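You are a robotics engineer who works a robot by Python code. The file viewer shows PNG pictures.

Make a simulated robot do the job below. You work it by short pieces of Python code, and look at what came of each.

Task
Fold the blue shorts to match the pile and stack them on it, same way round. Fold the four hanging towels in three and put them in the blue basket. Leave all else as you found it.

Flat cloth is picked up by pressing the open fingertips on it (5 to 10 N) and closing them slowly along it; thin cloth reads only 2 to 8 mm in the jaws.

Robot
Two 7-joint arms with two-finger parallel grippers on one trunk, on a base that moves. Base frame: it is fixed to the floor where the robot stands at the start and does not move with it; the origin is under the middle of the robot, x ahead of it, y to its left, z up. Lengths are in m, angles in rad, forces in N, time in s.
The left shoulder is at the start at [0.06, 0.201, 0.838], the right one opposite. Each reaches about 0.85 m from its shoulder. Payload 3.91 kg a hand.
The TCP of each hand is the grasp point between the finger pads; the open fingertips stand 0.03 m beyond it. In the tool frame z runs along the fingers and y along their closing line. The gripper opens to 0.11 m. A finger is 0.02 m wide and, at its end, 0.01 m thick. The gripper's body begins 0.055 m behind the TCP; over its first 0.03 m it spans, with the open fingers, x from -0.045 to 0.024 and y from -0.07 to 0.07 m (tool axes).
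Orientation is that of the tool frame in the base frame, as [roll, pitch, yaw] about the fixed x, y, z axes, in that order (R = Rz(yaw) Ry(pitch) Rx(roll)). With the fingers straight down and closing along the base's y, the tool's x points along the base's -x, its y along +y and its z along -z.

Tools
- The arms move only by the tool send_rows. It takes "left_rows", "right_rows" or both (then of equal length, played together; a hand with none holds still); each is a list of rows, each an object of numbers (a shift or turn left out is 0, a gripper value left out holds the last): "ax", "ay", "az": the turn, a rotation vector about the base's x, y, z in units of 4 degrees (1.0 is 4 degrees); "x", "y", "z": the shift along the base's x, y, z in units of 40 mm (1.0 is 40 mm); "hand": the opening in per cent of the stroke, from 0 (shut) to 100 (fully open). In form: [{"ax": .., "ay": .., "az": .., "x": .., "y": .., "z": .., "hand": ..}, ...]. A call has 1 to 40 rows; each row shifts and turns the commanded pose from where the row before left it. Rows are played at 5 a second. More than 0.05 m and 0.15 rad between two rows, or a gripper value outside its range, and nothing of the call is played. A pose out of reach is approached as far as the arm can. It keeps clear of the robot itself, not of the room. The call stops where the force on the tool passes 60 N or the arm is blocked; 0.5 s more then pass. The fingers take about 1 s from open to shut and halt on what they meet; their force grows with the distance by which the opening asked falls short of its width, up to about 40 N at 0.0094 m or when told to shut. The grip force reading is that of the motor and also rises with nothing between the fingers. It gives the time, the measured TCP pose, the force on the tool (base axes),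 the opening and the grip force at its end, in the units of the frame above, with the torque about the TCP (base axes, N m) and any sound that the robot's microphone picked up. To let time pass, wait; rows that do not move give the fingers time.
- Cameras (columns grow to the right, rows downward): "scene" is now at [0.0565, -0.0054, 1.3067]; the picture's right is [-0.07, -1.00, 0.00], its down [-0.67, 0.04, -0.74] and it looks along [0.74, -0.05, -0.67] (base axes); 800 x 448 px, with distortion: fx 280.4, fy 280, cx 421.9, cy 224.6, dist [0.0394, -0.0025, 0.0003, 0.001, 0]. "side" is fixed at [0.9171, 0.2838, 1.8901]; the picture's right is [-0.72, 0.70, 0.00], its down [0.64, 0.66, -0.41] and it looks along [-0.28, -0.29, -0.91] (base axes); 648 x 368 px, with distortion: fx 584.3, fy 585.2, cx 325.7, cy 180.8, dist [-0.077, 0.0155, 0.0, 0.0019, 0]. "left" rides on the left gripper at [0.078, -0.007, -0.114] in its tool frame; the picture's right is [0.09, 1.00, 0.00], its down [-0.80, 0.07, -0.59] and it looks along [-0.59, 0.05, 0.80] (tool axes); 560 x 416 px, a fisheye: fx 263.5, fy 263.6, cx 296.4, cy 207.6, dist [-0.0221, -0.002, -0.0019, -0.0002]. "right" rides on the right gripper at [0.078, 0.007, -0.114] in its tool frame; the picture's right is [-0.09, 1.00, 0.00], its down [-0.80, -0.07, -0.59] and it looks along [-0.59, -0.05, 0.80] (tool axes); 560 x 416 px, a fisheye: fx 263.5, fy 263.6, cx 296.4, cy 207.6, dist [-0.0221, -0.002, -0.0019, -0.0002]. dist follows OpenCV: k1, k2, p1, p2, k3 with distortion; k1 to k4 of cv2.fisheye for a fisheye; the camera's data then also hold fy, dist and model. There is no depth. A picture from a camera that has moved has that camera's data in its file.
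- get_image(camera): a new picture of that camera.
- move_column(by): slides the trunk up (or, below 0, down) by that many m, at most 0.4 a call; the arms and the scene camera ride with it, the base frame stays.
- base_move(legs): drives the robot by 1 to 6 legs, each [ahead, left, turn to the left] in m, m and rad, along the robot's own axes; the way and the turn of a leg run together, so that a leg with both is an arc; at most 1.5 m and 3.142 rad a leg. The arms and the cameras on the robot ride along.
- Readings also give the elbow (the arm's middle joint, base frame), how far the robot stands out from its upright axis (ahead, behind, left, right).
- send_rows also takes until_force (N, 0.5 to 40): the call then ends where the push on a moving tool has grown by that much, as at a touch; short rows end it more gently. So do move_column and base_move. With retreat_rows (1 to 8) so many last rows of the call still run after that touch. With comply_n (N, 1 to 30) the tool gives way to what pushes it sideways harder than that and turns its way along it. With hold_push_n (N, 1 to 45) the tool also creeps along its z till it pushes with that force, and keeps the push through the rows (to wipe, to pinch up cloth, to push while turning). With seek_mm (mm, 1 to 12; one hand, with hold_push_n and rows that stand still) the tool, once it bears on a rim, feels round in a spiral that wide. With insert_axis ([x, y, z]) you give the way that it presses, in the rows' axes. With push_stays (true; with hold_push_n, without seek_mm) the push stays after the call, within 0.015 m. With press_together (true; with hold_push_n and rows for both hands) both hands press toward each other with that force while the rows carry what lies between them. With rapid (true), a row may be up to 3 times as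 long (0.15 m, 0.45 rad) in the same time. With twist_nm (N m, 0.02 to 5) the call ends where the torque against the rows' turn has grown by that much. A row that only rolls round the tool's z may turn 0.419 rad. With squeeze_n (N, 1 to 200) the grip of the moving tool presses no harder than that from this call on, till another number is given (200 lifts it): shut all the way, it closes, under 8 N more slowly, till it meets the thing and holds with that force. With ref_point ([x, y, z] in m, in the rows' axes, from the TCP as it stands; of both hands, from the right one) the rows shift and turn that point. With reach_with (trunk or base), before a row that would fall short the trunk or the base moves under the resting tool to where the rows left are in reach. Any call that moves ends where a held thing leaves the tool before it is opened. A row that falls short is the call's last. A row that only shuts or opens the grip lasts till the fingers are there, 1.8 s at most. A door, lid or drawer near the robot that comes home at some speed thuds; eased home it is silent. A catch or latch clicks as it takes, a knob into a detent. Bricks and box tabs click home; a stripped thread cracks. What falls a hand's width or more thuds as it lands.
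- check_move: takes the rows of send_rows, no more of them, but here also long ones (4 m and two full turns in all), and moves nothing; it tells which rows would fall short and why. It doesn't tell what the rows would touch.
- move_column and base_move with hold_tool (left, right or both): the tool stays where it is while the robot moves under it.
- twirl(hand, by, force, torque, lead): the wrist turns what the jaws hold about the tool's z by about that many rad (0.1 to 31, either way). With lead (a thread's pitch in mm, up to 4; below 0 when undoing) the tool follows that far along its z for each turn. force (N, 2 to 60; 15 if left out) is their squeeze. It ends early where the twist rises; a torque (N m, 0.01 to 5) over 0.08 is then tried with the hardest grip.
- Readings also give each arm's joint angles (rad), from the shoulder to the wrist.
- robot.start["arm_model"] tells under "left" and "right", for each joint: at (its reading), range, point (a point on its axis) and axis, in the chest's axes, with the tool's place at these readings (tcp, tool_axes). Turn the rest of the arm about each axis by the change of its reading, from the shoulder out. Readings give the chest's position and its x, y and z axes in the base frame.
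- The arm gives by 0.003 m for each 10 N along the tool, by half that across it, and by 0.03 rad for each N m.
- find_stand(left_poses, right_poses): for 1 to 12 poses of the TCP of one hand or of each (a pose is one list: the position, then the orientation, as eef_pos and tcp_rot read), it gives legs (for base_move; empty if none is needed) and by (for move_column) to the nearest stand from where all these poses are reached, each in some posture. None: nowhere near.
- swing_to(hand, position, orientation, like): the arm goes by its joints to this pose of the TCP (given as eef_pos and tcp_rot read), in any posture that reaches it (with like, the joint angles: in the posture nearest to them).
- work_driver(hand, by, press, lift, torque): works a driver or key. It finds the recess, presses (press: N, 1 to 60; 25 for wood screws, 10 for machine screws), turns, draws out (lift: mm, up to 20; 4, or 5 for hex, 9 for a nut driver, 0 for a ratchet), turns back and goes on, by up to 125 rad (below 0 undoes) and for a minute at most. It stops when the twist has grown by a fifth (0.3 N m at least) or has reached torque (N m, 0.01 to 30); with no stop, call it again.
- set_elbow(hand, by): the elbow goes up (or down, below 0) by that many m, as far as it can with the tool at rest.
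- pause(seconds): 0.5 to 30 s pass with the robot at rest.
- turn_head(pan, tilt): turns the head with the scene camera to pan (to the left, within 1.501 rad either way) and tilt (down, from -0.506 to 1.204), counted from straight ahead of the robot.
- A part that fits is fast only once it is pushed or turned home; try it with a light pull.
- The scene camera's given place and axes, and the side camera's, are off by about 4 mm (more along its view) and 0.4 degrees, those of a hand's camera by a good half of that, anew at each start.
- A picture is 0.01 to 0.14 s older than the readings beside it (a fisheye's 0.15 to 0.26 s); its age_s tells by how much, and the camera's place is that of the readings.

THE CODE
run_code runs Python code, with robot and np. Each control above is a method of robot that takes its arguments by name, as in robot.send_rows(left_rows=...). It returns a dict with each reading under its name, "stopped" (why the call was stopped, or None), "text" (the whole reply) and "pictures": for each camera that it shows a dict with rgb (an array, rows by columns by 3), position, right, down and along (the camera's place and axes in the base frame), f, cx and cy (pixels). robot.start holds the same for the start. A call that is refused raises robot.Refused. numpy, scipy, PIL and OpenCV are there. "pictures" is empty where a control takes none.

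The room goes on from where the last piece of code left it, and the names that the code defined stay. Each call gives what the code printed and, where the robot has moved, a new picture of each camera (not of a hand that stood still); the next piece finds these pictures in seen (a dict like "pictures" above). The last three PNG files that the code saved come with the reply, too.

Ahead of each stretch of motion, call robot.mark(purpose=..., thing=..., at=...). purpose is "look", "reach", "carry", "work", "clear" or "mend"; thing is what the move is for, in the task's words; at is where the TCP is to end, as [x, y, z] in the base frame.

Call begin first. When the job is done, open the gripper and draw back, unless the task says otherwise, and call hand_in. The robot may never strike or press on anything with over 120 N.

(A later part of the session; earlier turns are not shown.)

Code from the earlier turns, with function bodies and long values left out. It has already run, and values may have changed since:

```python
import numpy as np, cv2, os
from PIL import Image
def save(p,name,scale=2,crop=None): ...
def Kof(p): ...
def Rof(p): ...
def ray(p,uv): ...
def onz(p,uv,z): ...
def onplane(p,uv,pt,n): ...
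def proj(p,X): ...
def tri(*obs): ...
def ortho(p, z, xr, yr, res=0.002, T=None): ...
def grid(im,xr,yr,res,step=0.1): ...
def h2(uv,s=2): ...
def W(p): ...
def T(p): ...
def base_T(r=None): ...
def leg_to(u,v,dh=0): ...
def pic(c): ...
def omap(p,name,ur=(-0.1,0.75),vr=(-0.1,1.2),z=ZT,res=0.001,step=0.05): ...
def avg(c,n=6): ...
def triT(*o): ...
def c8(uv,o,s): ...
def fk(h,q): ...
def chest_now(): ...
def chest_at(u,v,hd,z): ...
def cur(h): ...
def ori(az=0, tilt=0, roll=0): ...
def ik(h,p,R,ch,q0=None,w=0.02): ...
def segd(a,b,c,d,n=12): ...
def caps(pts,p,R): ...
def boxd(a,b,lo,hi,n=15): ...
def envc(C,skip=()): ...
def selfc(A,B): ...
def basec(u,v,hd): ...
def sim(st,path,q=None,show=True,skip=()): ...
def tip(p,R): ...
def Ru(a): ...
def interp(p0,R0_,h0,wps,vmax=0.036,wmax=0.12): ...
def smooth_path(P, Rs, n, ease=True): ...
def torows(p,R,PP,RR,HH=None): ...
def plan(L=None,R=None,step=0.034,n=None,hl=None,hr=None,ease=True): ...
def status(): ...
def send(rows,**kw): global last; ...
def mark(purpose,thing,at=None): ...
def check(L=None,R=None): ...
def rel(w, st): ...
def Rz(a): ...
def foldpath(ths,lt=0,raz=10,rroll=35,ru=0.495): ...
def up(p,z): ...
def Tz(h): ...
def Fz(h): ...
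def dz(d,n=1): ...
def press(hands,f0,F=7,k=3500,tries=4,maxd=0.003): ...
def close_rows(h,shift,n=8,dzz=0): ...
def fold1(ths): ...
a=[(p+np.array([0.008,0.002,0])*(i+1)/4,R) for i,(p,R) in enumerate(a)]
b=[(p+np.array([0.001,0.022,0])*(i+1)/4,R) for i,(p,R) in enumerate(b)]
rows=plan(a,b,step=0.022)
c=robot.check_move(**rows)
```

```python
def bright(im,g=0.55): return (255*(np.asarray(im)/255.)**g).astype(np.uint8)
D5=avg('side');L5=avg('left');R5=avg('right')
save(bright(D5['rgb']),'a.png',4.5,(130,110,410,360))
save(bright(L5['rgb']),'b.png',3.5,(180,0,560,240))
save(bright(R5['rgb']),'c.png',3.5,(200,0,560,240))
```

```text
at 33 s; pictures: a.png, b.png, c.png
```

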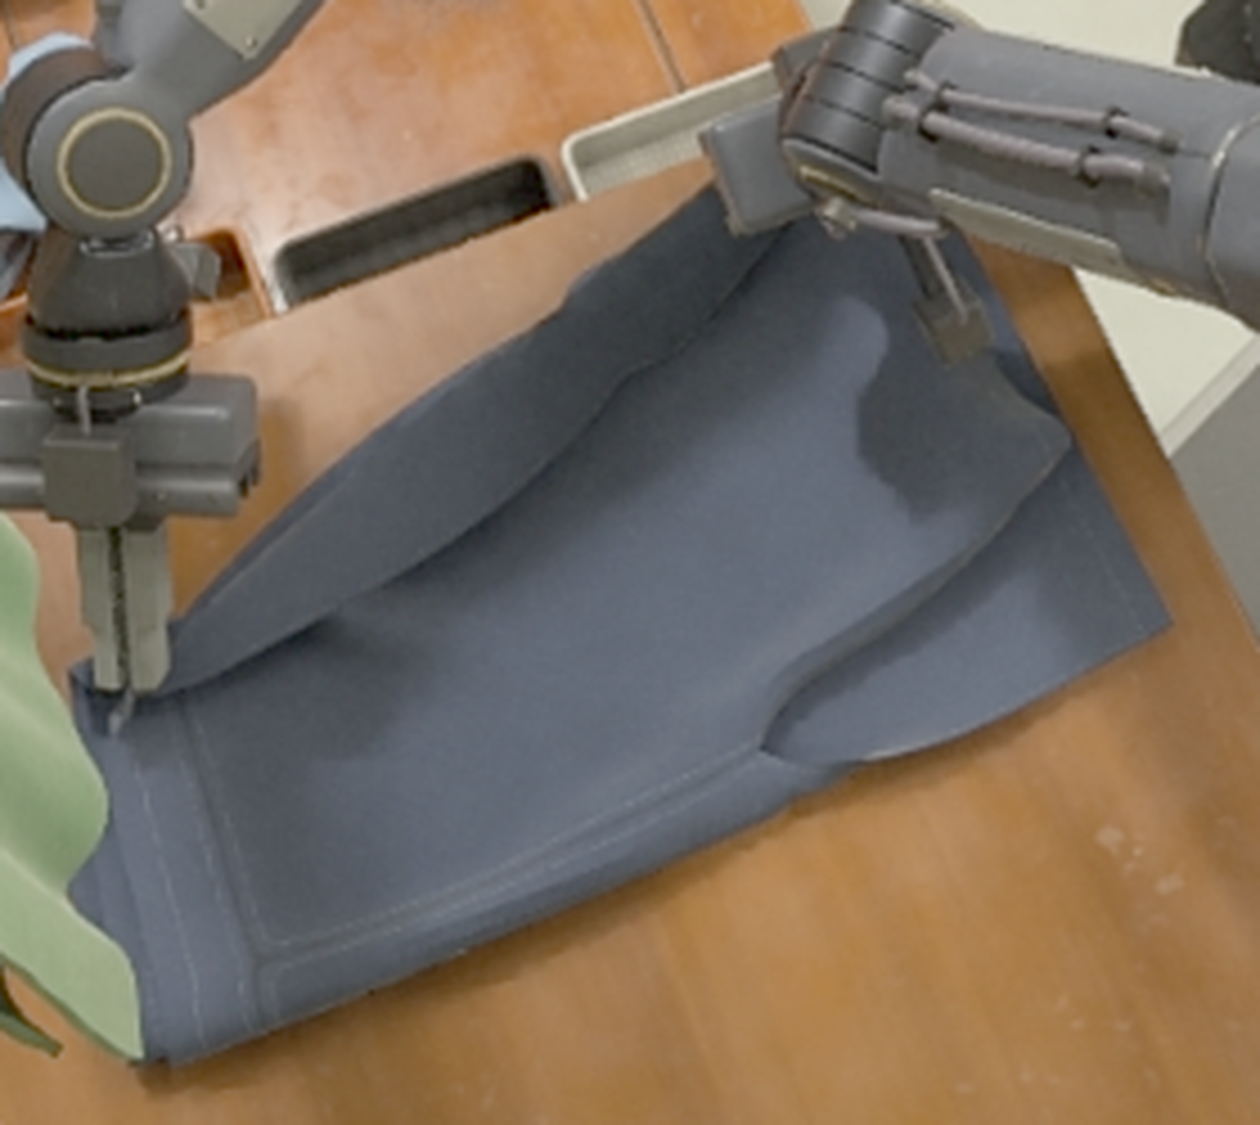

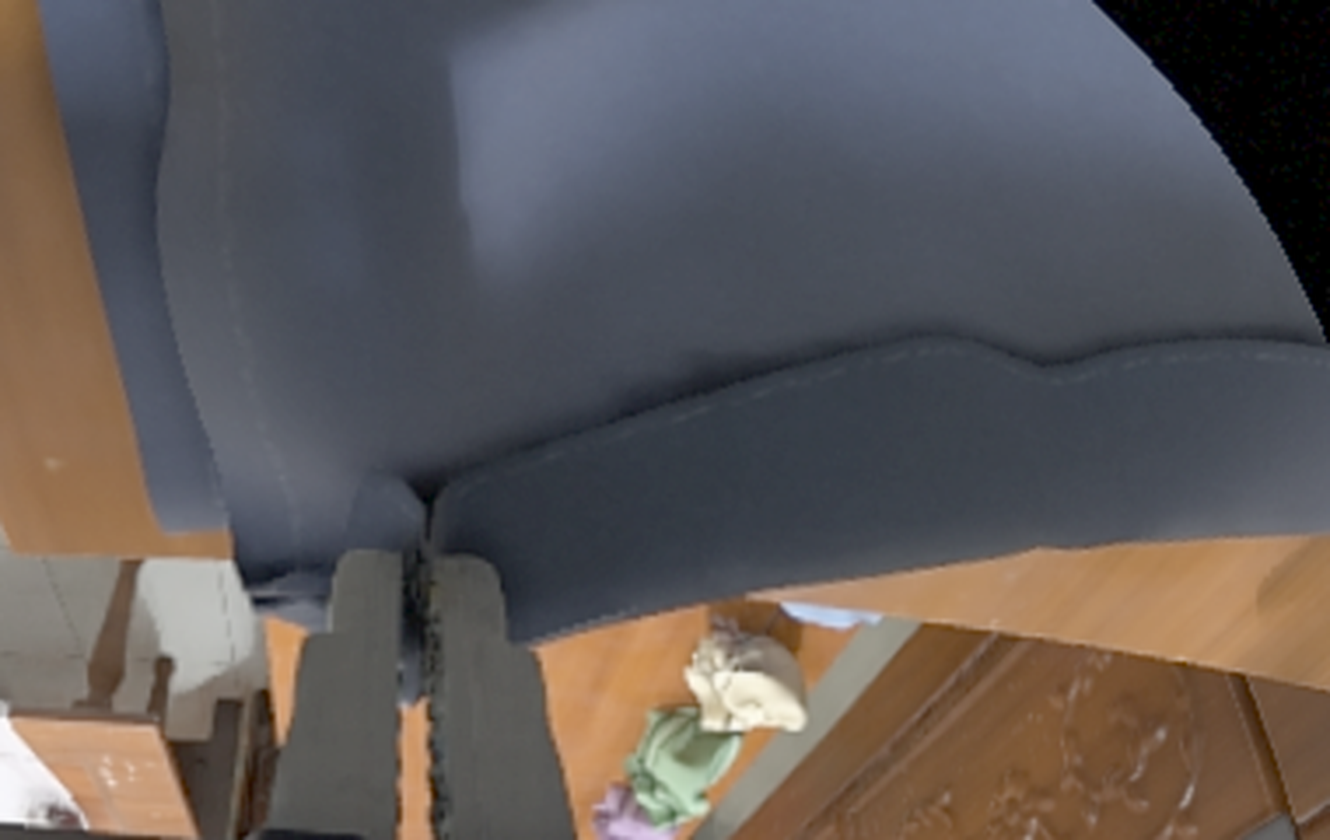

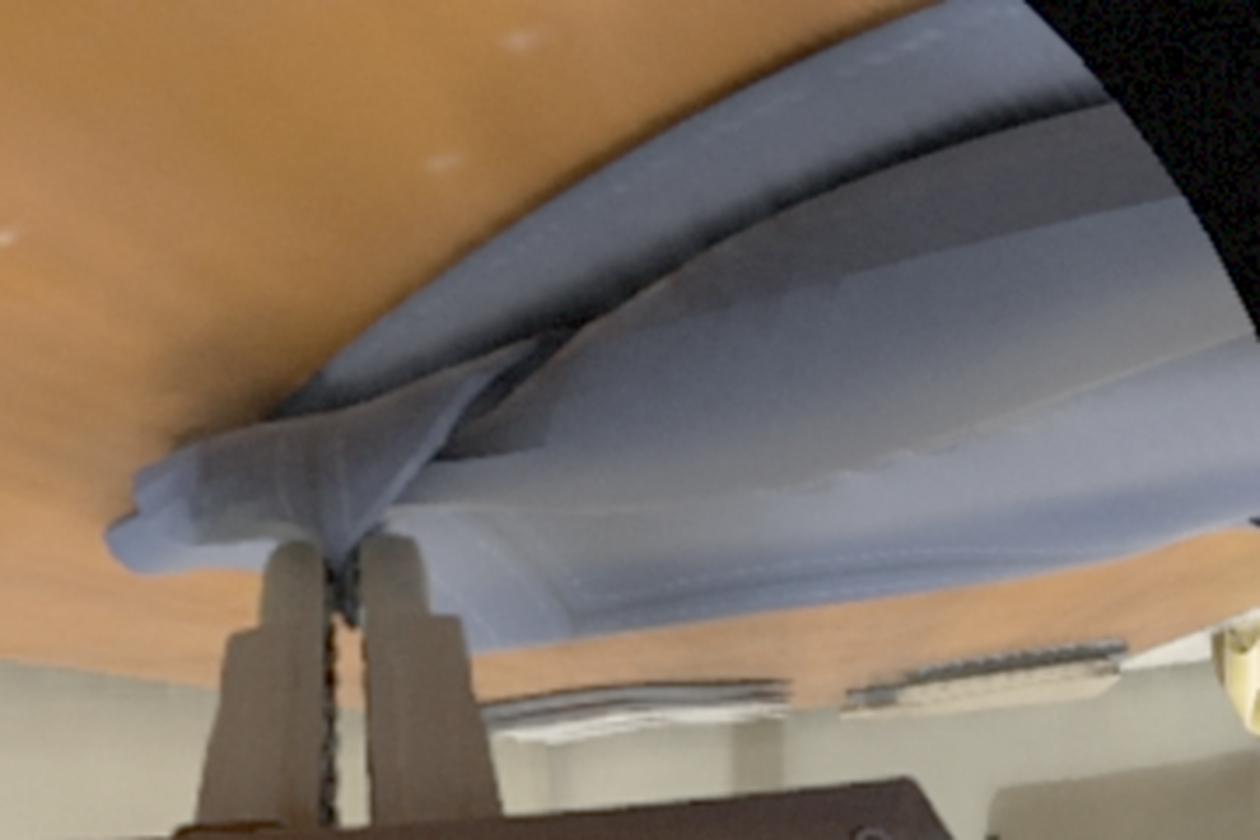

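```python
for ll in (0,-15,-30):
    a=[tip([0.10,0.12,0.93],ori(-90,12)),tip([0.10,0.225,1.015],ori(-90,ll)),tip([0.10,0.135,0.92],ori(-90,ll))]
    b=[tip([0.458,0.215,0.875],ori(68,62)),tip([0.458,0.28,0.93],ori(68,78)),tip([0.458,0.235,0.885],ori(68,78))]
    print(ll); check(a,b)
a=[tip([0.10,0.12,0.93],ori(-90,12)),tip([0.10,0.225,1.015],ori(-90,-15))]
b=[tip([0.458,0.215,0.875],ori(68,62)),tip([0.458,0.28,0.93],ori(68,78))]
rows=plan(a,b,step=0.025); c=robot.check_move(**rows); print(c['text'])
if 'every' in c['text']:
    mark('mend','blue shorts',a[-1][0]); send(rows); status()
    save(bright(pic('side')['rgb']),'a.png',4.5,(130,110,410,360))
    save(bright(pic('scene')['rgb']),'b.png',5,(380,150,600,380))
```

```text
0
every row is in reach
-15
every row is in reach
-30
every row is in reach
every row is in reach
t=36.5 stopped=None base=[-0.27   0.248 23.321] chestz=1.079
 left tip=[0.1006 0.2247 1.015 ] dir=[-0.    0.25 -0.97] F=[ 0.9  0.7 -0.9] open=0.0043 grip=11.9 q=[-0.98  0.93  0.17  1.32 -0.48  1.43 -0.68] elbow=[-0.1   0.39  1.35] env=(0.229, 'body', 'towels')
 right tip=[0.4572 0.2799 0.9308] dir=[ 0.37  0.91 -0.21] F=[-0.5  2.7 -3.1] open=0.0043 grip=40.0 q=[ 1.13  1.56  1.5   1.34 -0.73  0.59 -1.22] elbow=[ 0.12 -0.12  0.98] env=(0.084, 'fore', 'towels')
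 self=(0.106, 'body', 'sh') ["left joints allow a turn about the tool's z of: [2.618, -4.363]", "right joints allow a turn about the tool's z of: [5.411, -1.92]"]
at 37 s; pictures: scene, right, left, side, a.png, b.png
```

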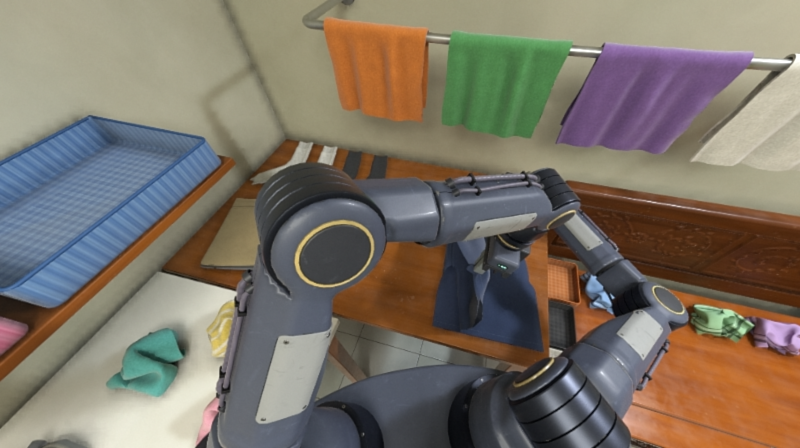

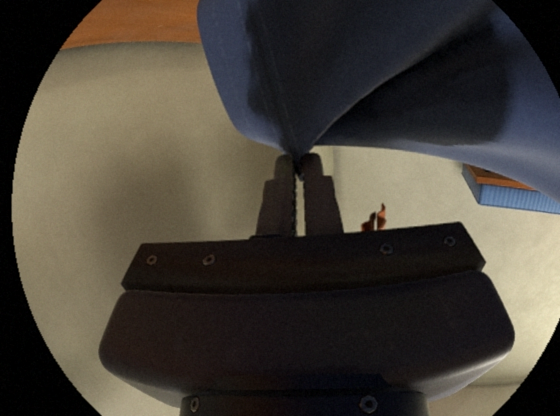

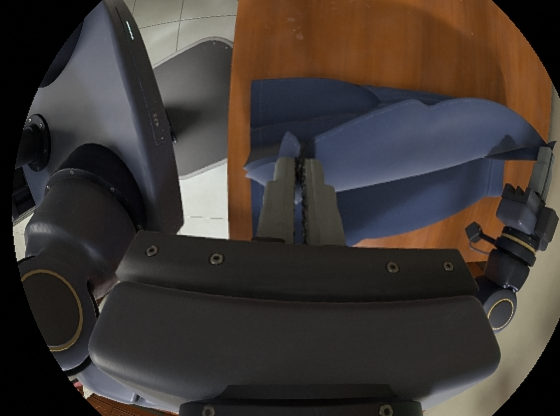

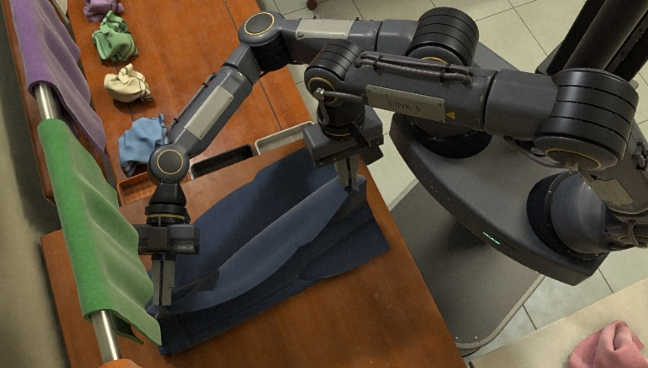

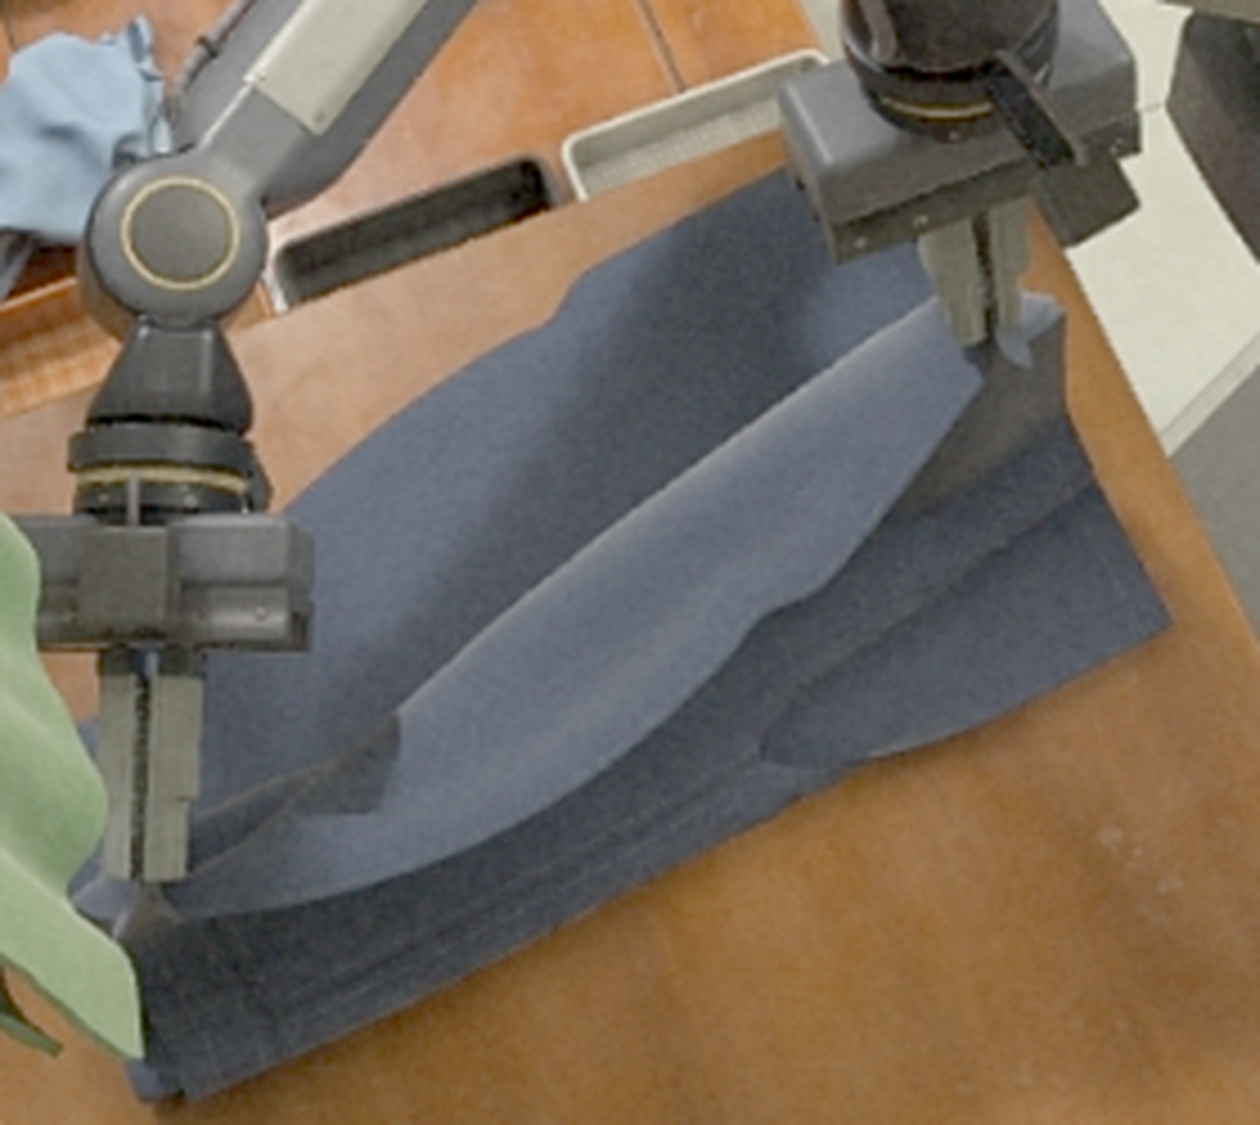

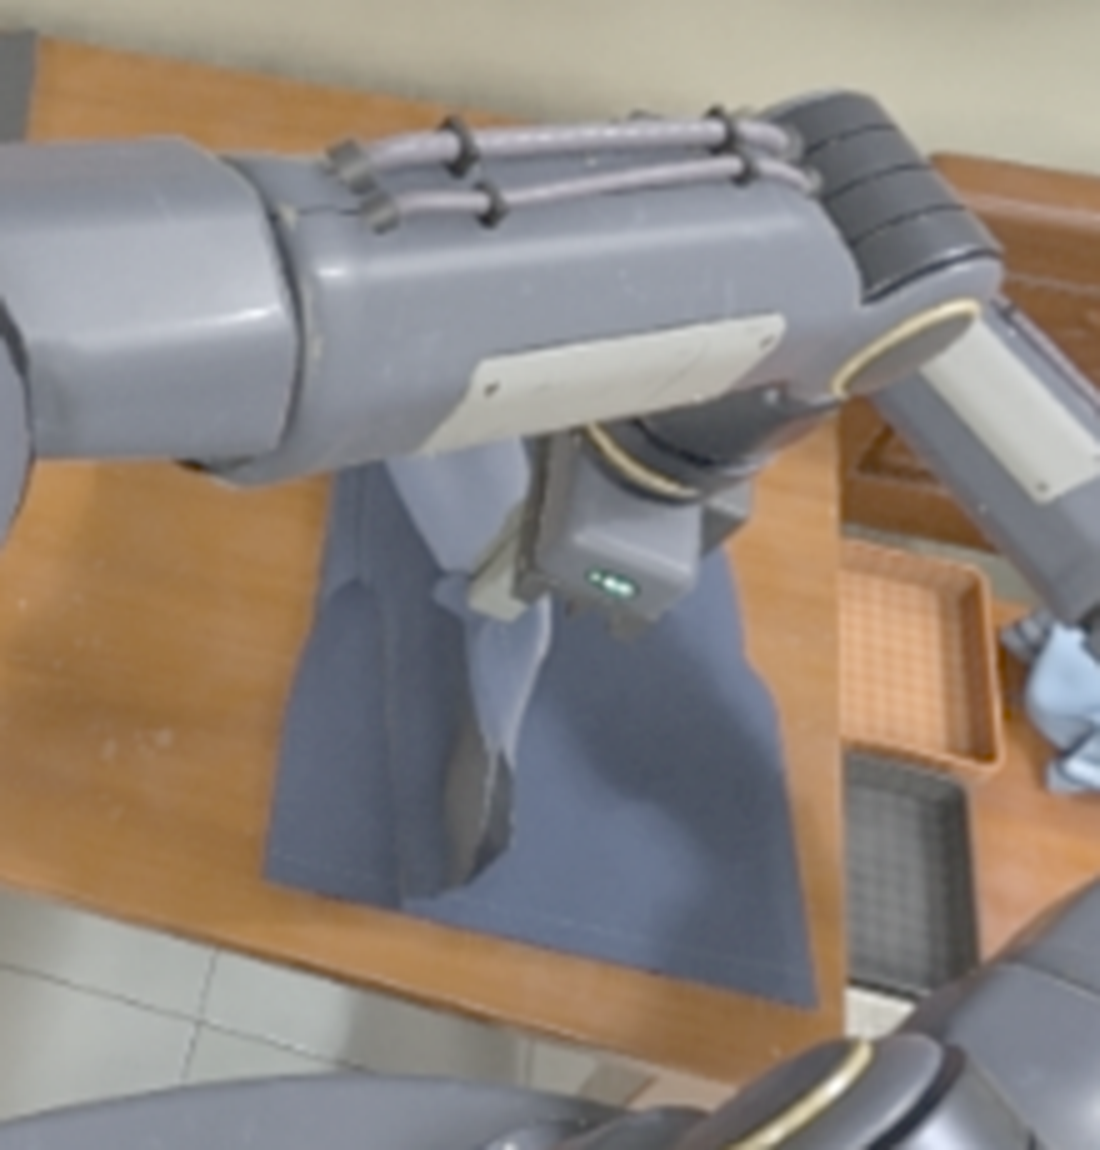

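```python
a=[tip([0.094,0.315,1.05],ori(-90,-35))]; b=[tip([0.463,0.34,0.95],ori(72,88))]
rows=plan(a,b,step=0.02); c=robot.check_move(**rows); print(c['text'])
def look2():
    save(bright(pic('side')['rgb']),'a.png',4,(130,110,410,368))
    Image.fromarray(bright(np.hstack([omap(pic(c),None,(-0.02,0.6),(-0.05,0.45),0.79) for c in ('side','scene','left')]),0.7)).save('b.png')
if 'every' in c['text']:
    mark('mend','blue shorts',a[-1][0]); send(rows); status(); look2()
```

```text
every row is in reach
t=38.7 stopped=None base=[-0.27   0.248 23.321] chestz=1.079
 left tip=[0.0937 0.3149 1.0504] dir=[ 0.01  0.58 -0.82] F=[ 2.7 -0.  -1.1] open=0.0047 grip=12.1 q=[-1.04  0.88  0.06  1.39 -0.65  1.65 -0.72] elbow=[-0.12  0.39  1.36] env=(0.237, 'body', 'towels')
 right tip=[0.4626 0.3402 0.9495] dir=[ 0.31  0.95 -0.03] F=[-0.4  3.3 -3.3] open=0.0043 grip=40.0 q=[ 0.99  1.72  1.63  1.22 -0.66  0.65 -1.4 ] elbow=[ 0.13 -0.06  0.94] env=(0.1, 'fore', 'towels')
 self=(0.138, 'body', 'sh') ["left joints allow a turn about the tool's z of: [2.443, -4.189]", "right joints allow a turn about the tool's z of: [5.411, -1.745]"]
at 40 s; pictures: scene, right, left, side, a.png, b.png
```

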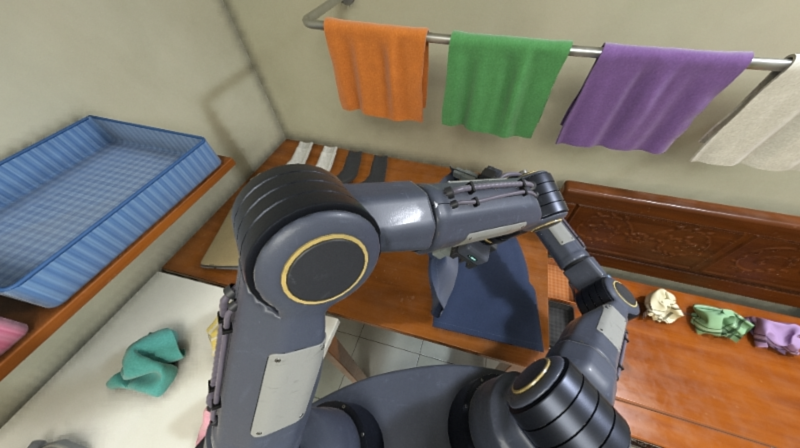

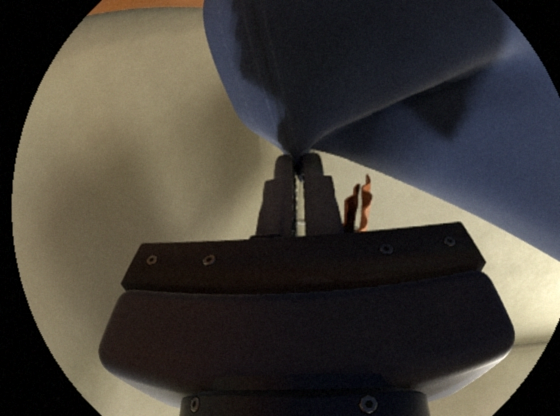

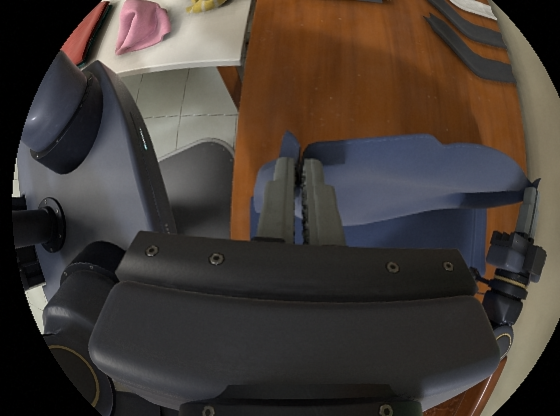

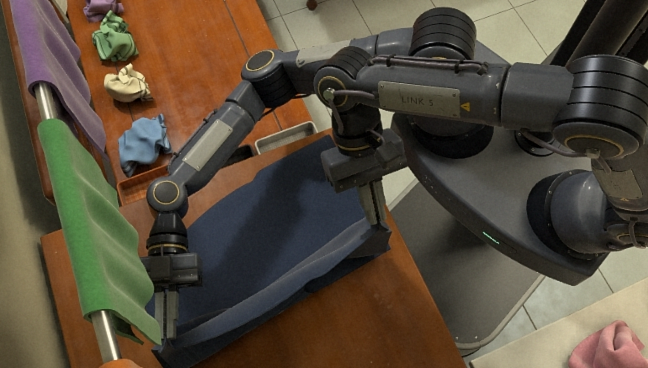

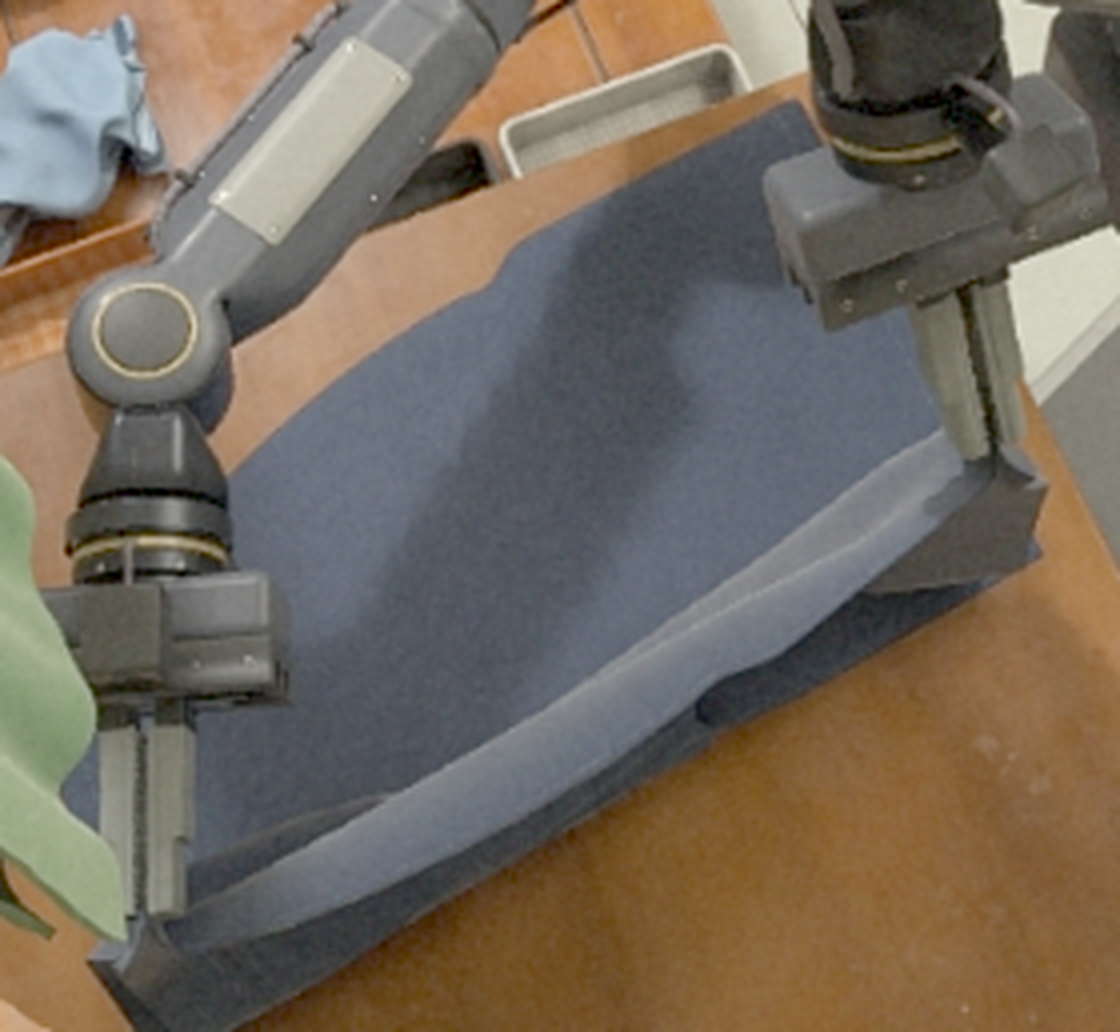

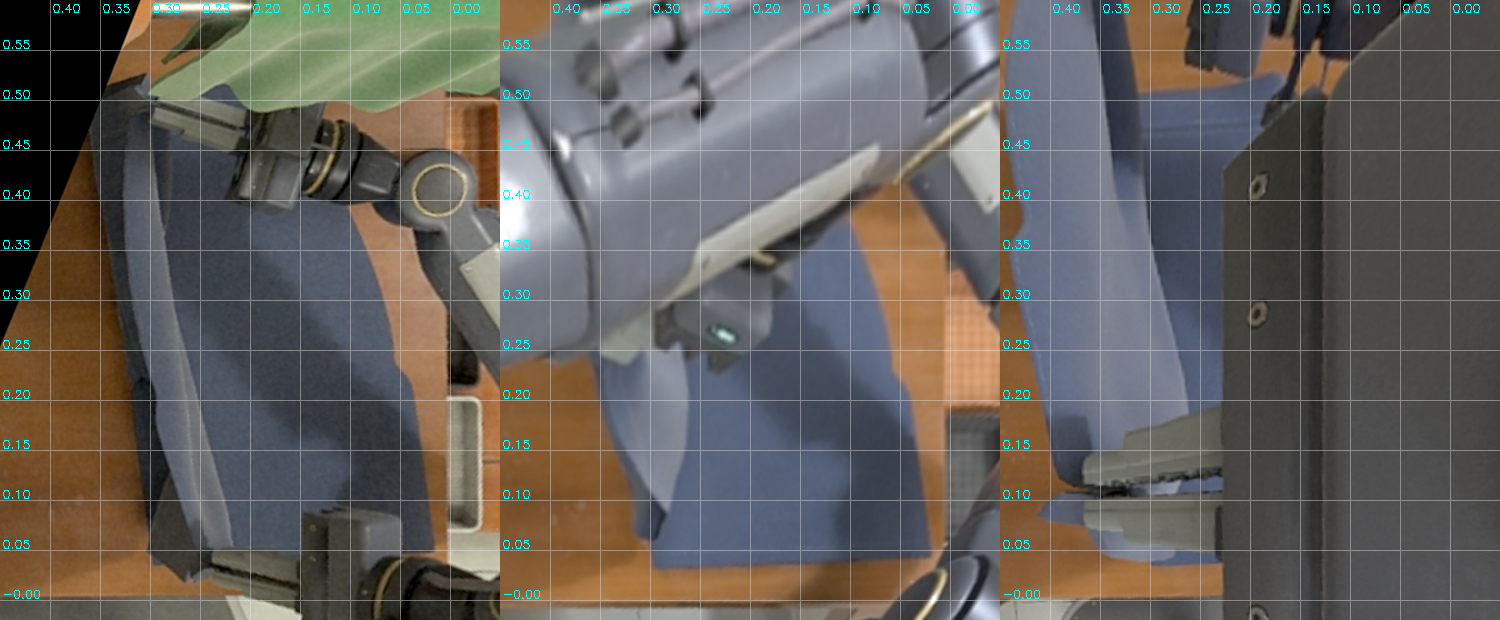

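```python
a=[tip([0.095,0.265,0.985],ori(-90,-38)),tip([0.097,0.17,0.90],ori(-90,-40))]; b=[tip([0.464,0.318,0.917],ori(72,85)),tip([0.465,0.27,0.88],ori(72,80))]
rows=plan(a,b,step=0.018); c=robot.check_move(**rows); print(c['text'])
if 'every' in c['text']:
    mark('work','blue shorts',a[-1][0]); send(rows); status(); look2()
```

```text
every row is in reach
t=44.4 stopped=None base=[-0.27   0.248 23.321] chestz=1.078
 left tip=[0.0972 0.1699 0.8997] dir=[-0.01  0.64 -0.77] F=[ 2.9  0.4 -0.3] open=0.0043 grip=11.7 q=[-1.2   1.47  0.08  0.9  -0.6   1.7  -0.56] elbow=[-0.07  0.25  1.22] env=(0.262, 'body', 'towels')
 right tip=[0.4652 0.2694 0.88  ] dir=[ 0.3   0.94 -0.17] F=[-0.7  3.5 -3. ] open=0.0043 grip=40.1 q=[ 1.1   1.71  1.58  1.14 -0.7   0.79 -1.44] elbow=[ 0.11 -0.09  0.93] env=(0.136, 'fore', 'towels')
 self=(0.013, 'wr', 'up') ["left joints allow a turn about the tool's z of: [2.618, -1.396]", "right joints allow a turn about the tool's z of: [2.443, -1.745]"]
at 45 s; pictures: scene, right, left, side, a.png, b.png
```

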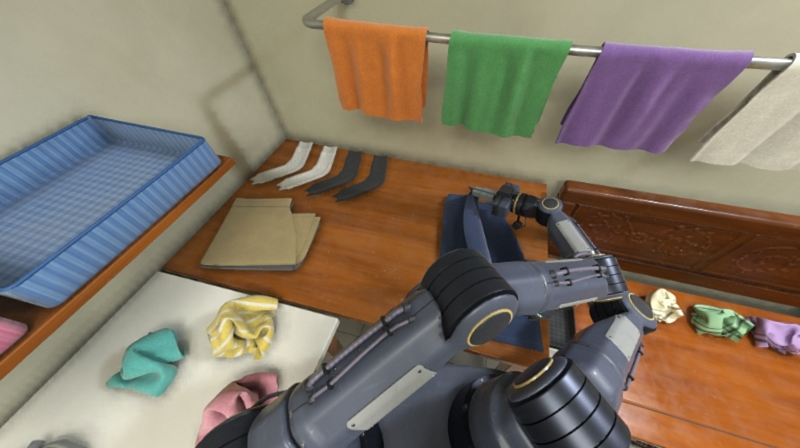

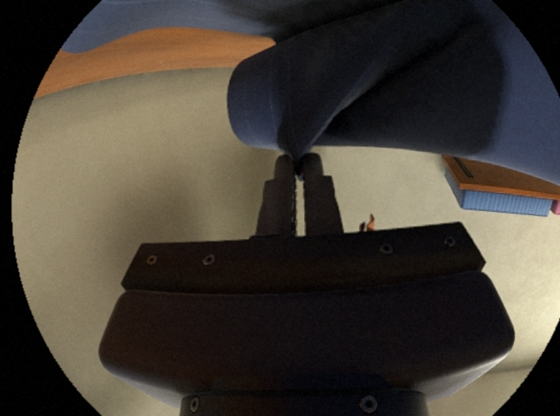

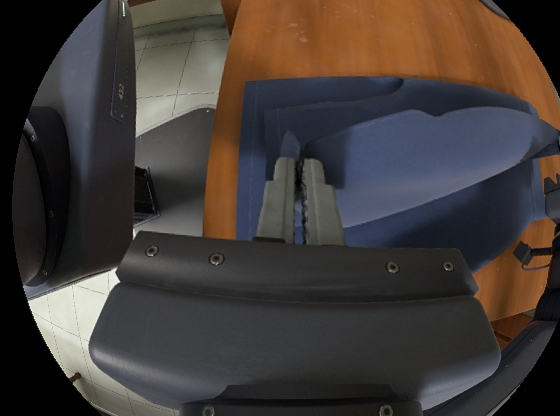

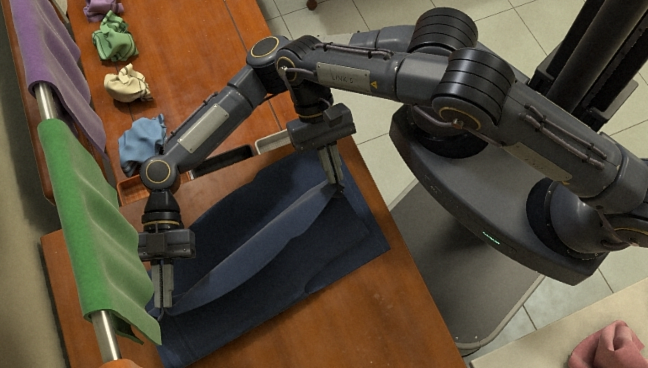

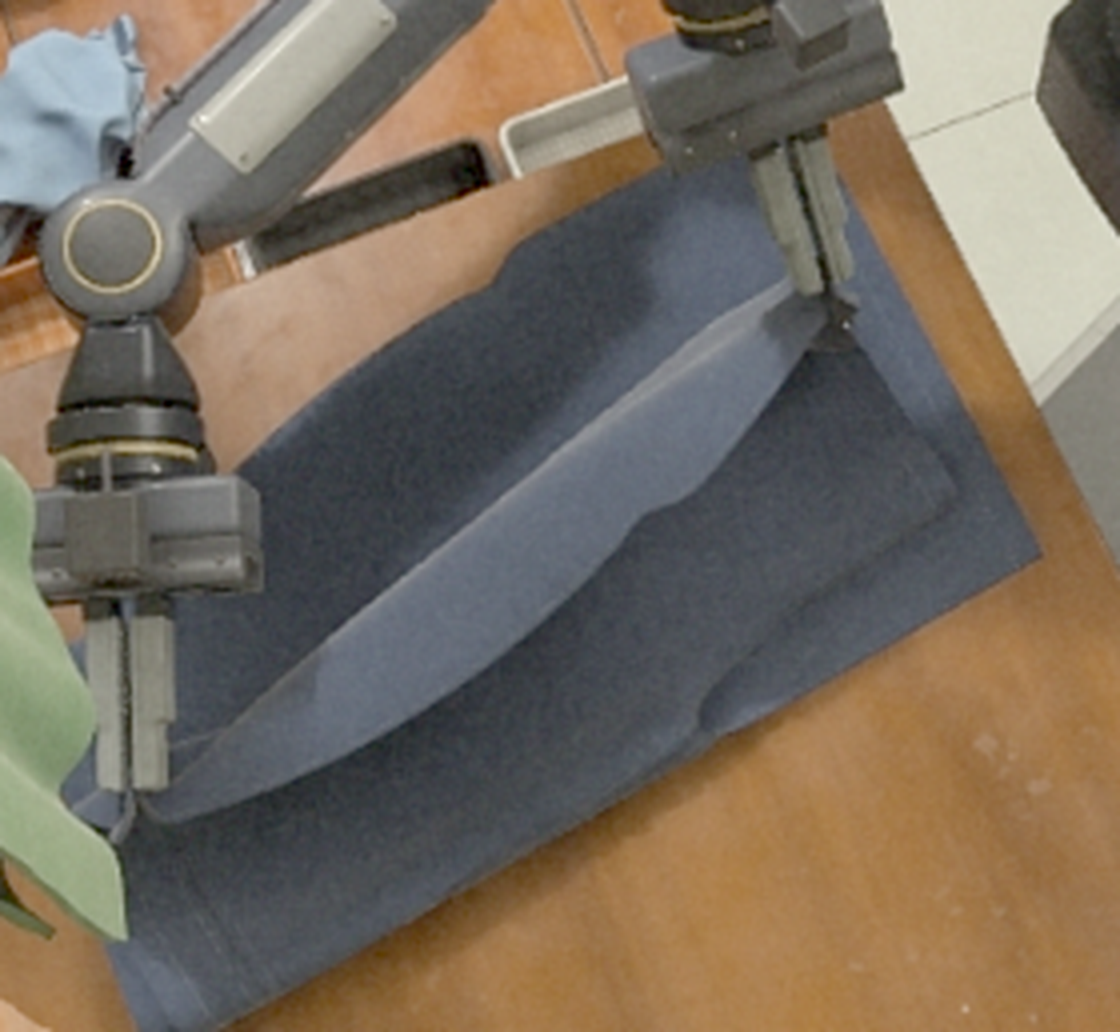

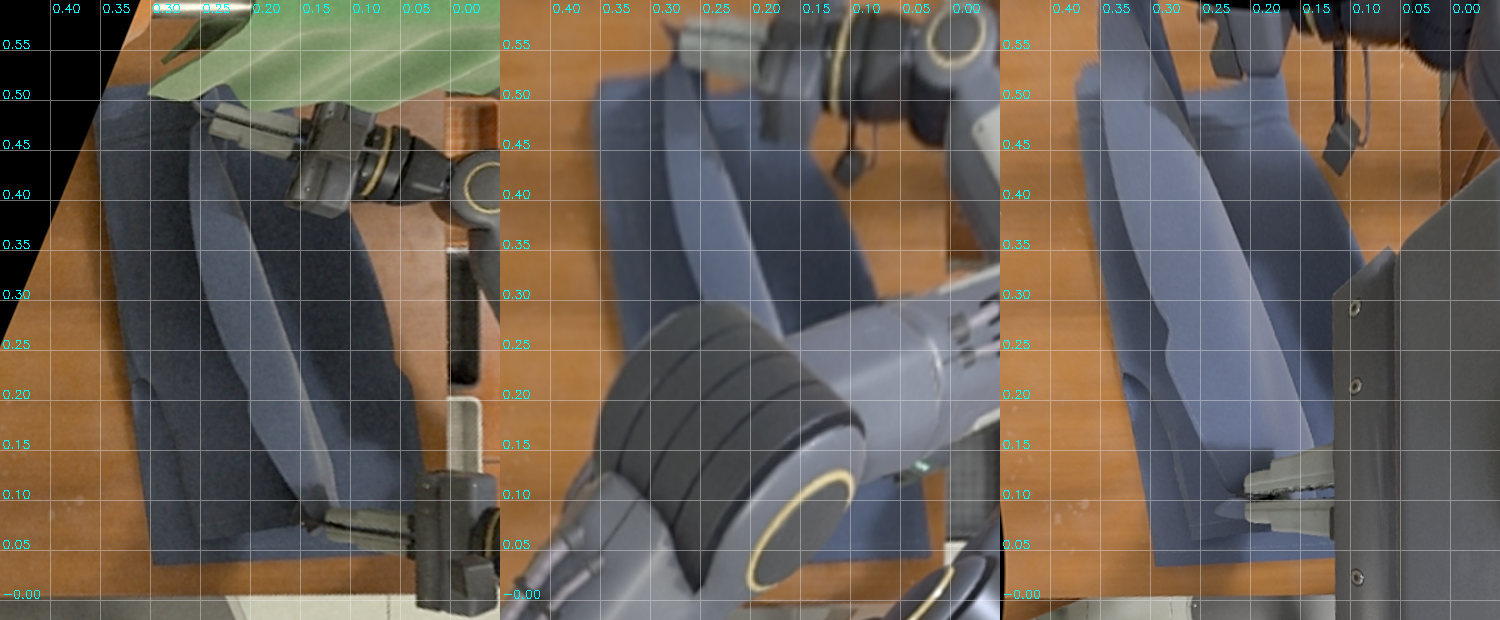

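```python
a=[tip([0.093,0.25,0.995],ori(-90,-38)),tip([0.086,0.355,1.035],ori(-90,-38))]; b=[tip([0.462,0.305,0.91],ori(72,85)),tip([0.456,0.33,0.935],ori(72,86))]
rows=plan(a,b,step=0.022); c=robot.check_move(**rows); print(c['text'])
if 'every' in c['text']:
    mark('mend','blue shorts',a[-1][0]); send(rows); status(); look2()
```

```text
every row is in reach
t=47.8 stopped=None base=[-0.27   0.248 23.321] chestz=1.078
 left tip=[0.0862 0.3546 1.0349] dir=[-0.    0.62 -0.78] F=[ 3.  -0.3 -1.2] open=0.0047 grip=12.5 q=[-1.01  0.84  0.03  1.52 -0.7   1.59 -0.71] elbow=[-0.12  0.4   1.36] env=(0.244, 'body', 'towels')
 right tip=[0.4562 0.3303 0.9346] dir=[ 0.31  0.95 -0.07] F=[-0.3  3.5 -3.2] open=0.0043 grip=39.9 q=[ 1.03  1.71  1.59  1.25 -0.67  0.64 -1.38] elbow=[ 0.13 -0.07  0.94] env=(0.107, 'fore', 'towels')
 self=(0.156, 'body', 'sh') ["left joints allow a turn about the tool's z of: [2.618, -3.665]", "right joints allow a turn about the tool's z of: [5.411, -1.92]"]
at 49 s; pictures: scene, right, left, side, a.png, b.png
```

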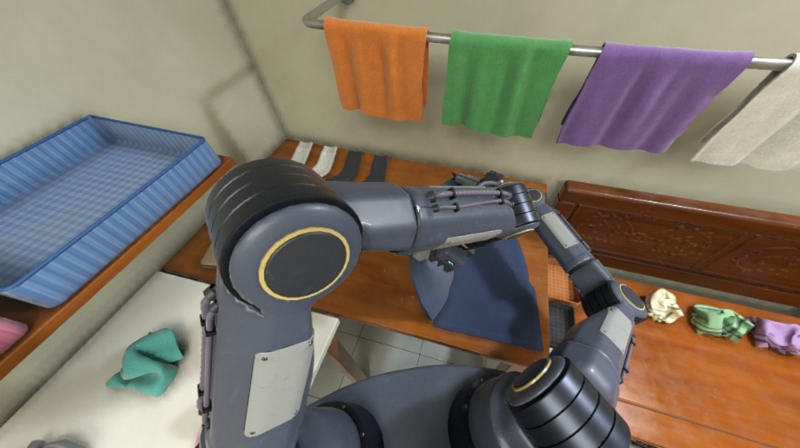

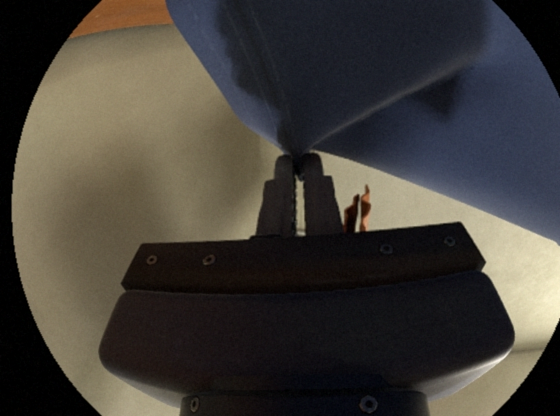

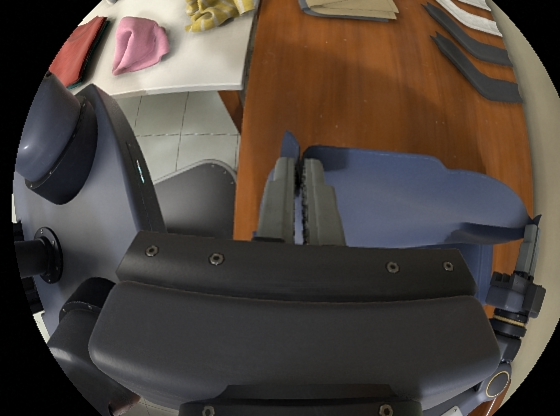

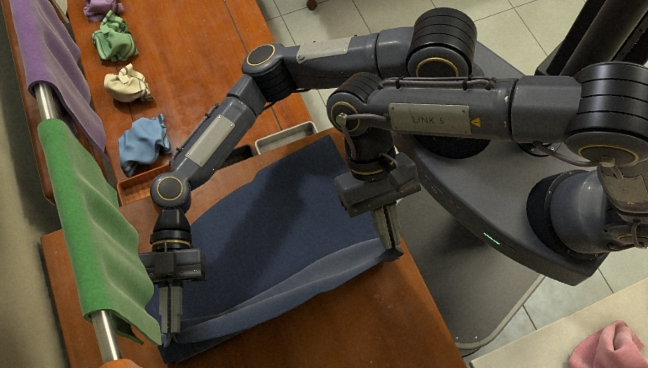

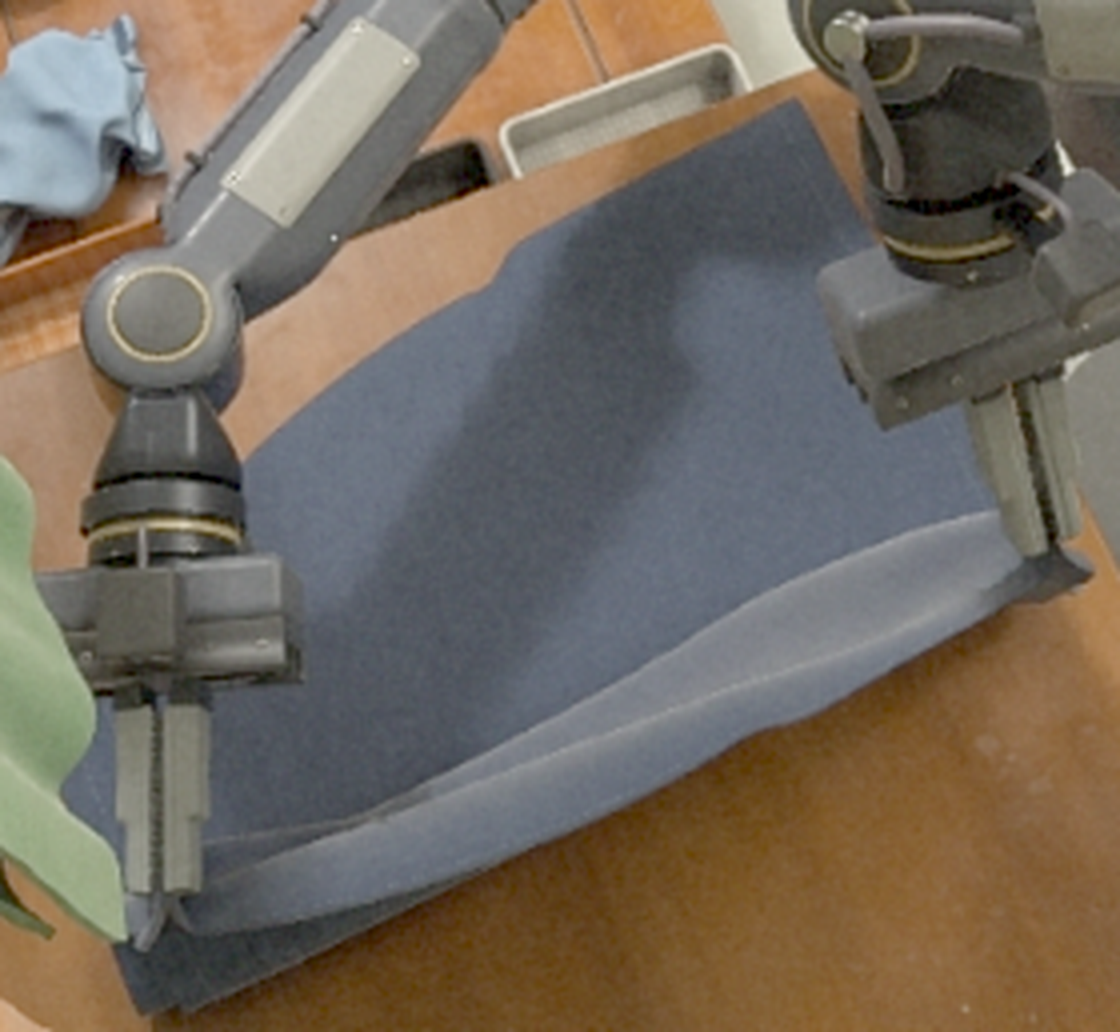

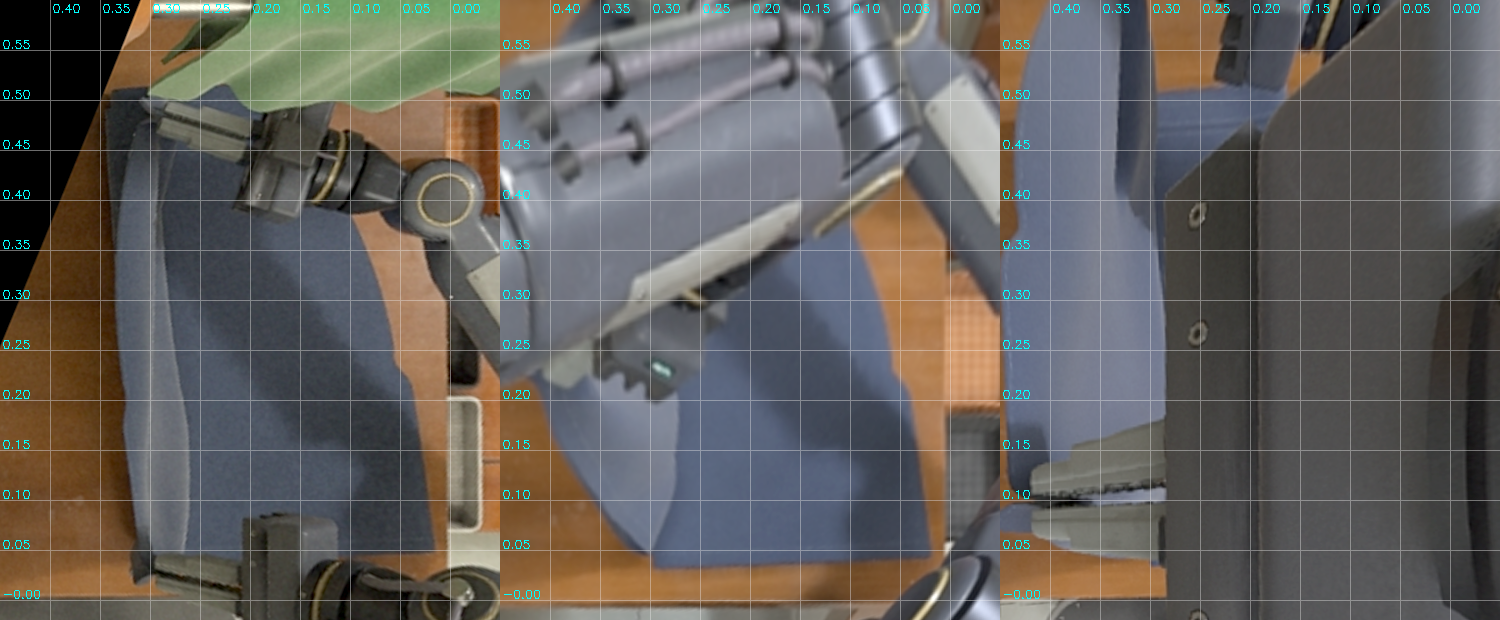

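```python
a=[tip([0.087,0.335,1.0],ori(-90,-38)),tip([0.088,0.275,0.95],ori(-90,-40)),tip([0.088,0.20,0.895],ori(-90,-43))]; b=[tip([0.46,0.318,0.92],ori(72,85)),tip([0.464,0.297,0.90],ori(72,83)),tip([0.466,0.265,0.878],ori(72,80))]
rows=plan(a,b,step=0.018); c=robot.check_move(**rows); print(c['text'])
if 'every' in c['text']:
    mark('work','blue shorts',a[-1][0]); send(rows); status(); look2()
```

```text
every row is in reach
t=51.7 stopped=None base=[-0.27   0.248 23.321] chestz=1.078
 left tip=[0.0873 0.2    0.895 ] dir=[-0.    0.68 -0.73] F=[ 3.2  0.3 -0.6] open=0.0043 grip=12.6 q=[-1.19  1.42  0.07  1.05 -0.63  1.66 -0.51] elbow=[-0.07  0.26  1.23] env=(0.275, 'body', 'towels')
 right tip=[0.4658 0.2645 0.878 ] dir=[ 0.31  0.94 -0.17] F=[-0.7  2.8 -3. ] open=0.0043 grip=40.0 q=[ 1.1   1.71  1.58  1.14 -0.69  0.8  -1.46] elbow=[ 0.11 -0.09  0.93] env=(0.137, 'fore', 'towels')
 self=(0.007, 'fore', 'up') ["left joints allow a turn about the tool's z of: [2.618, -2.618]", "right joints allow a turn about the tool's z of: [2.967, -1.745]"]
at 52 s; pictures: scene, right, left, side, a.png, b.png
```

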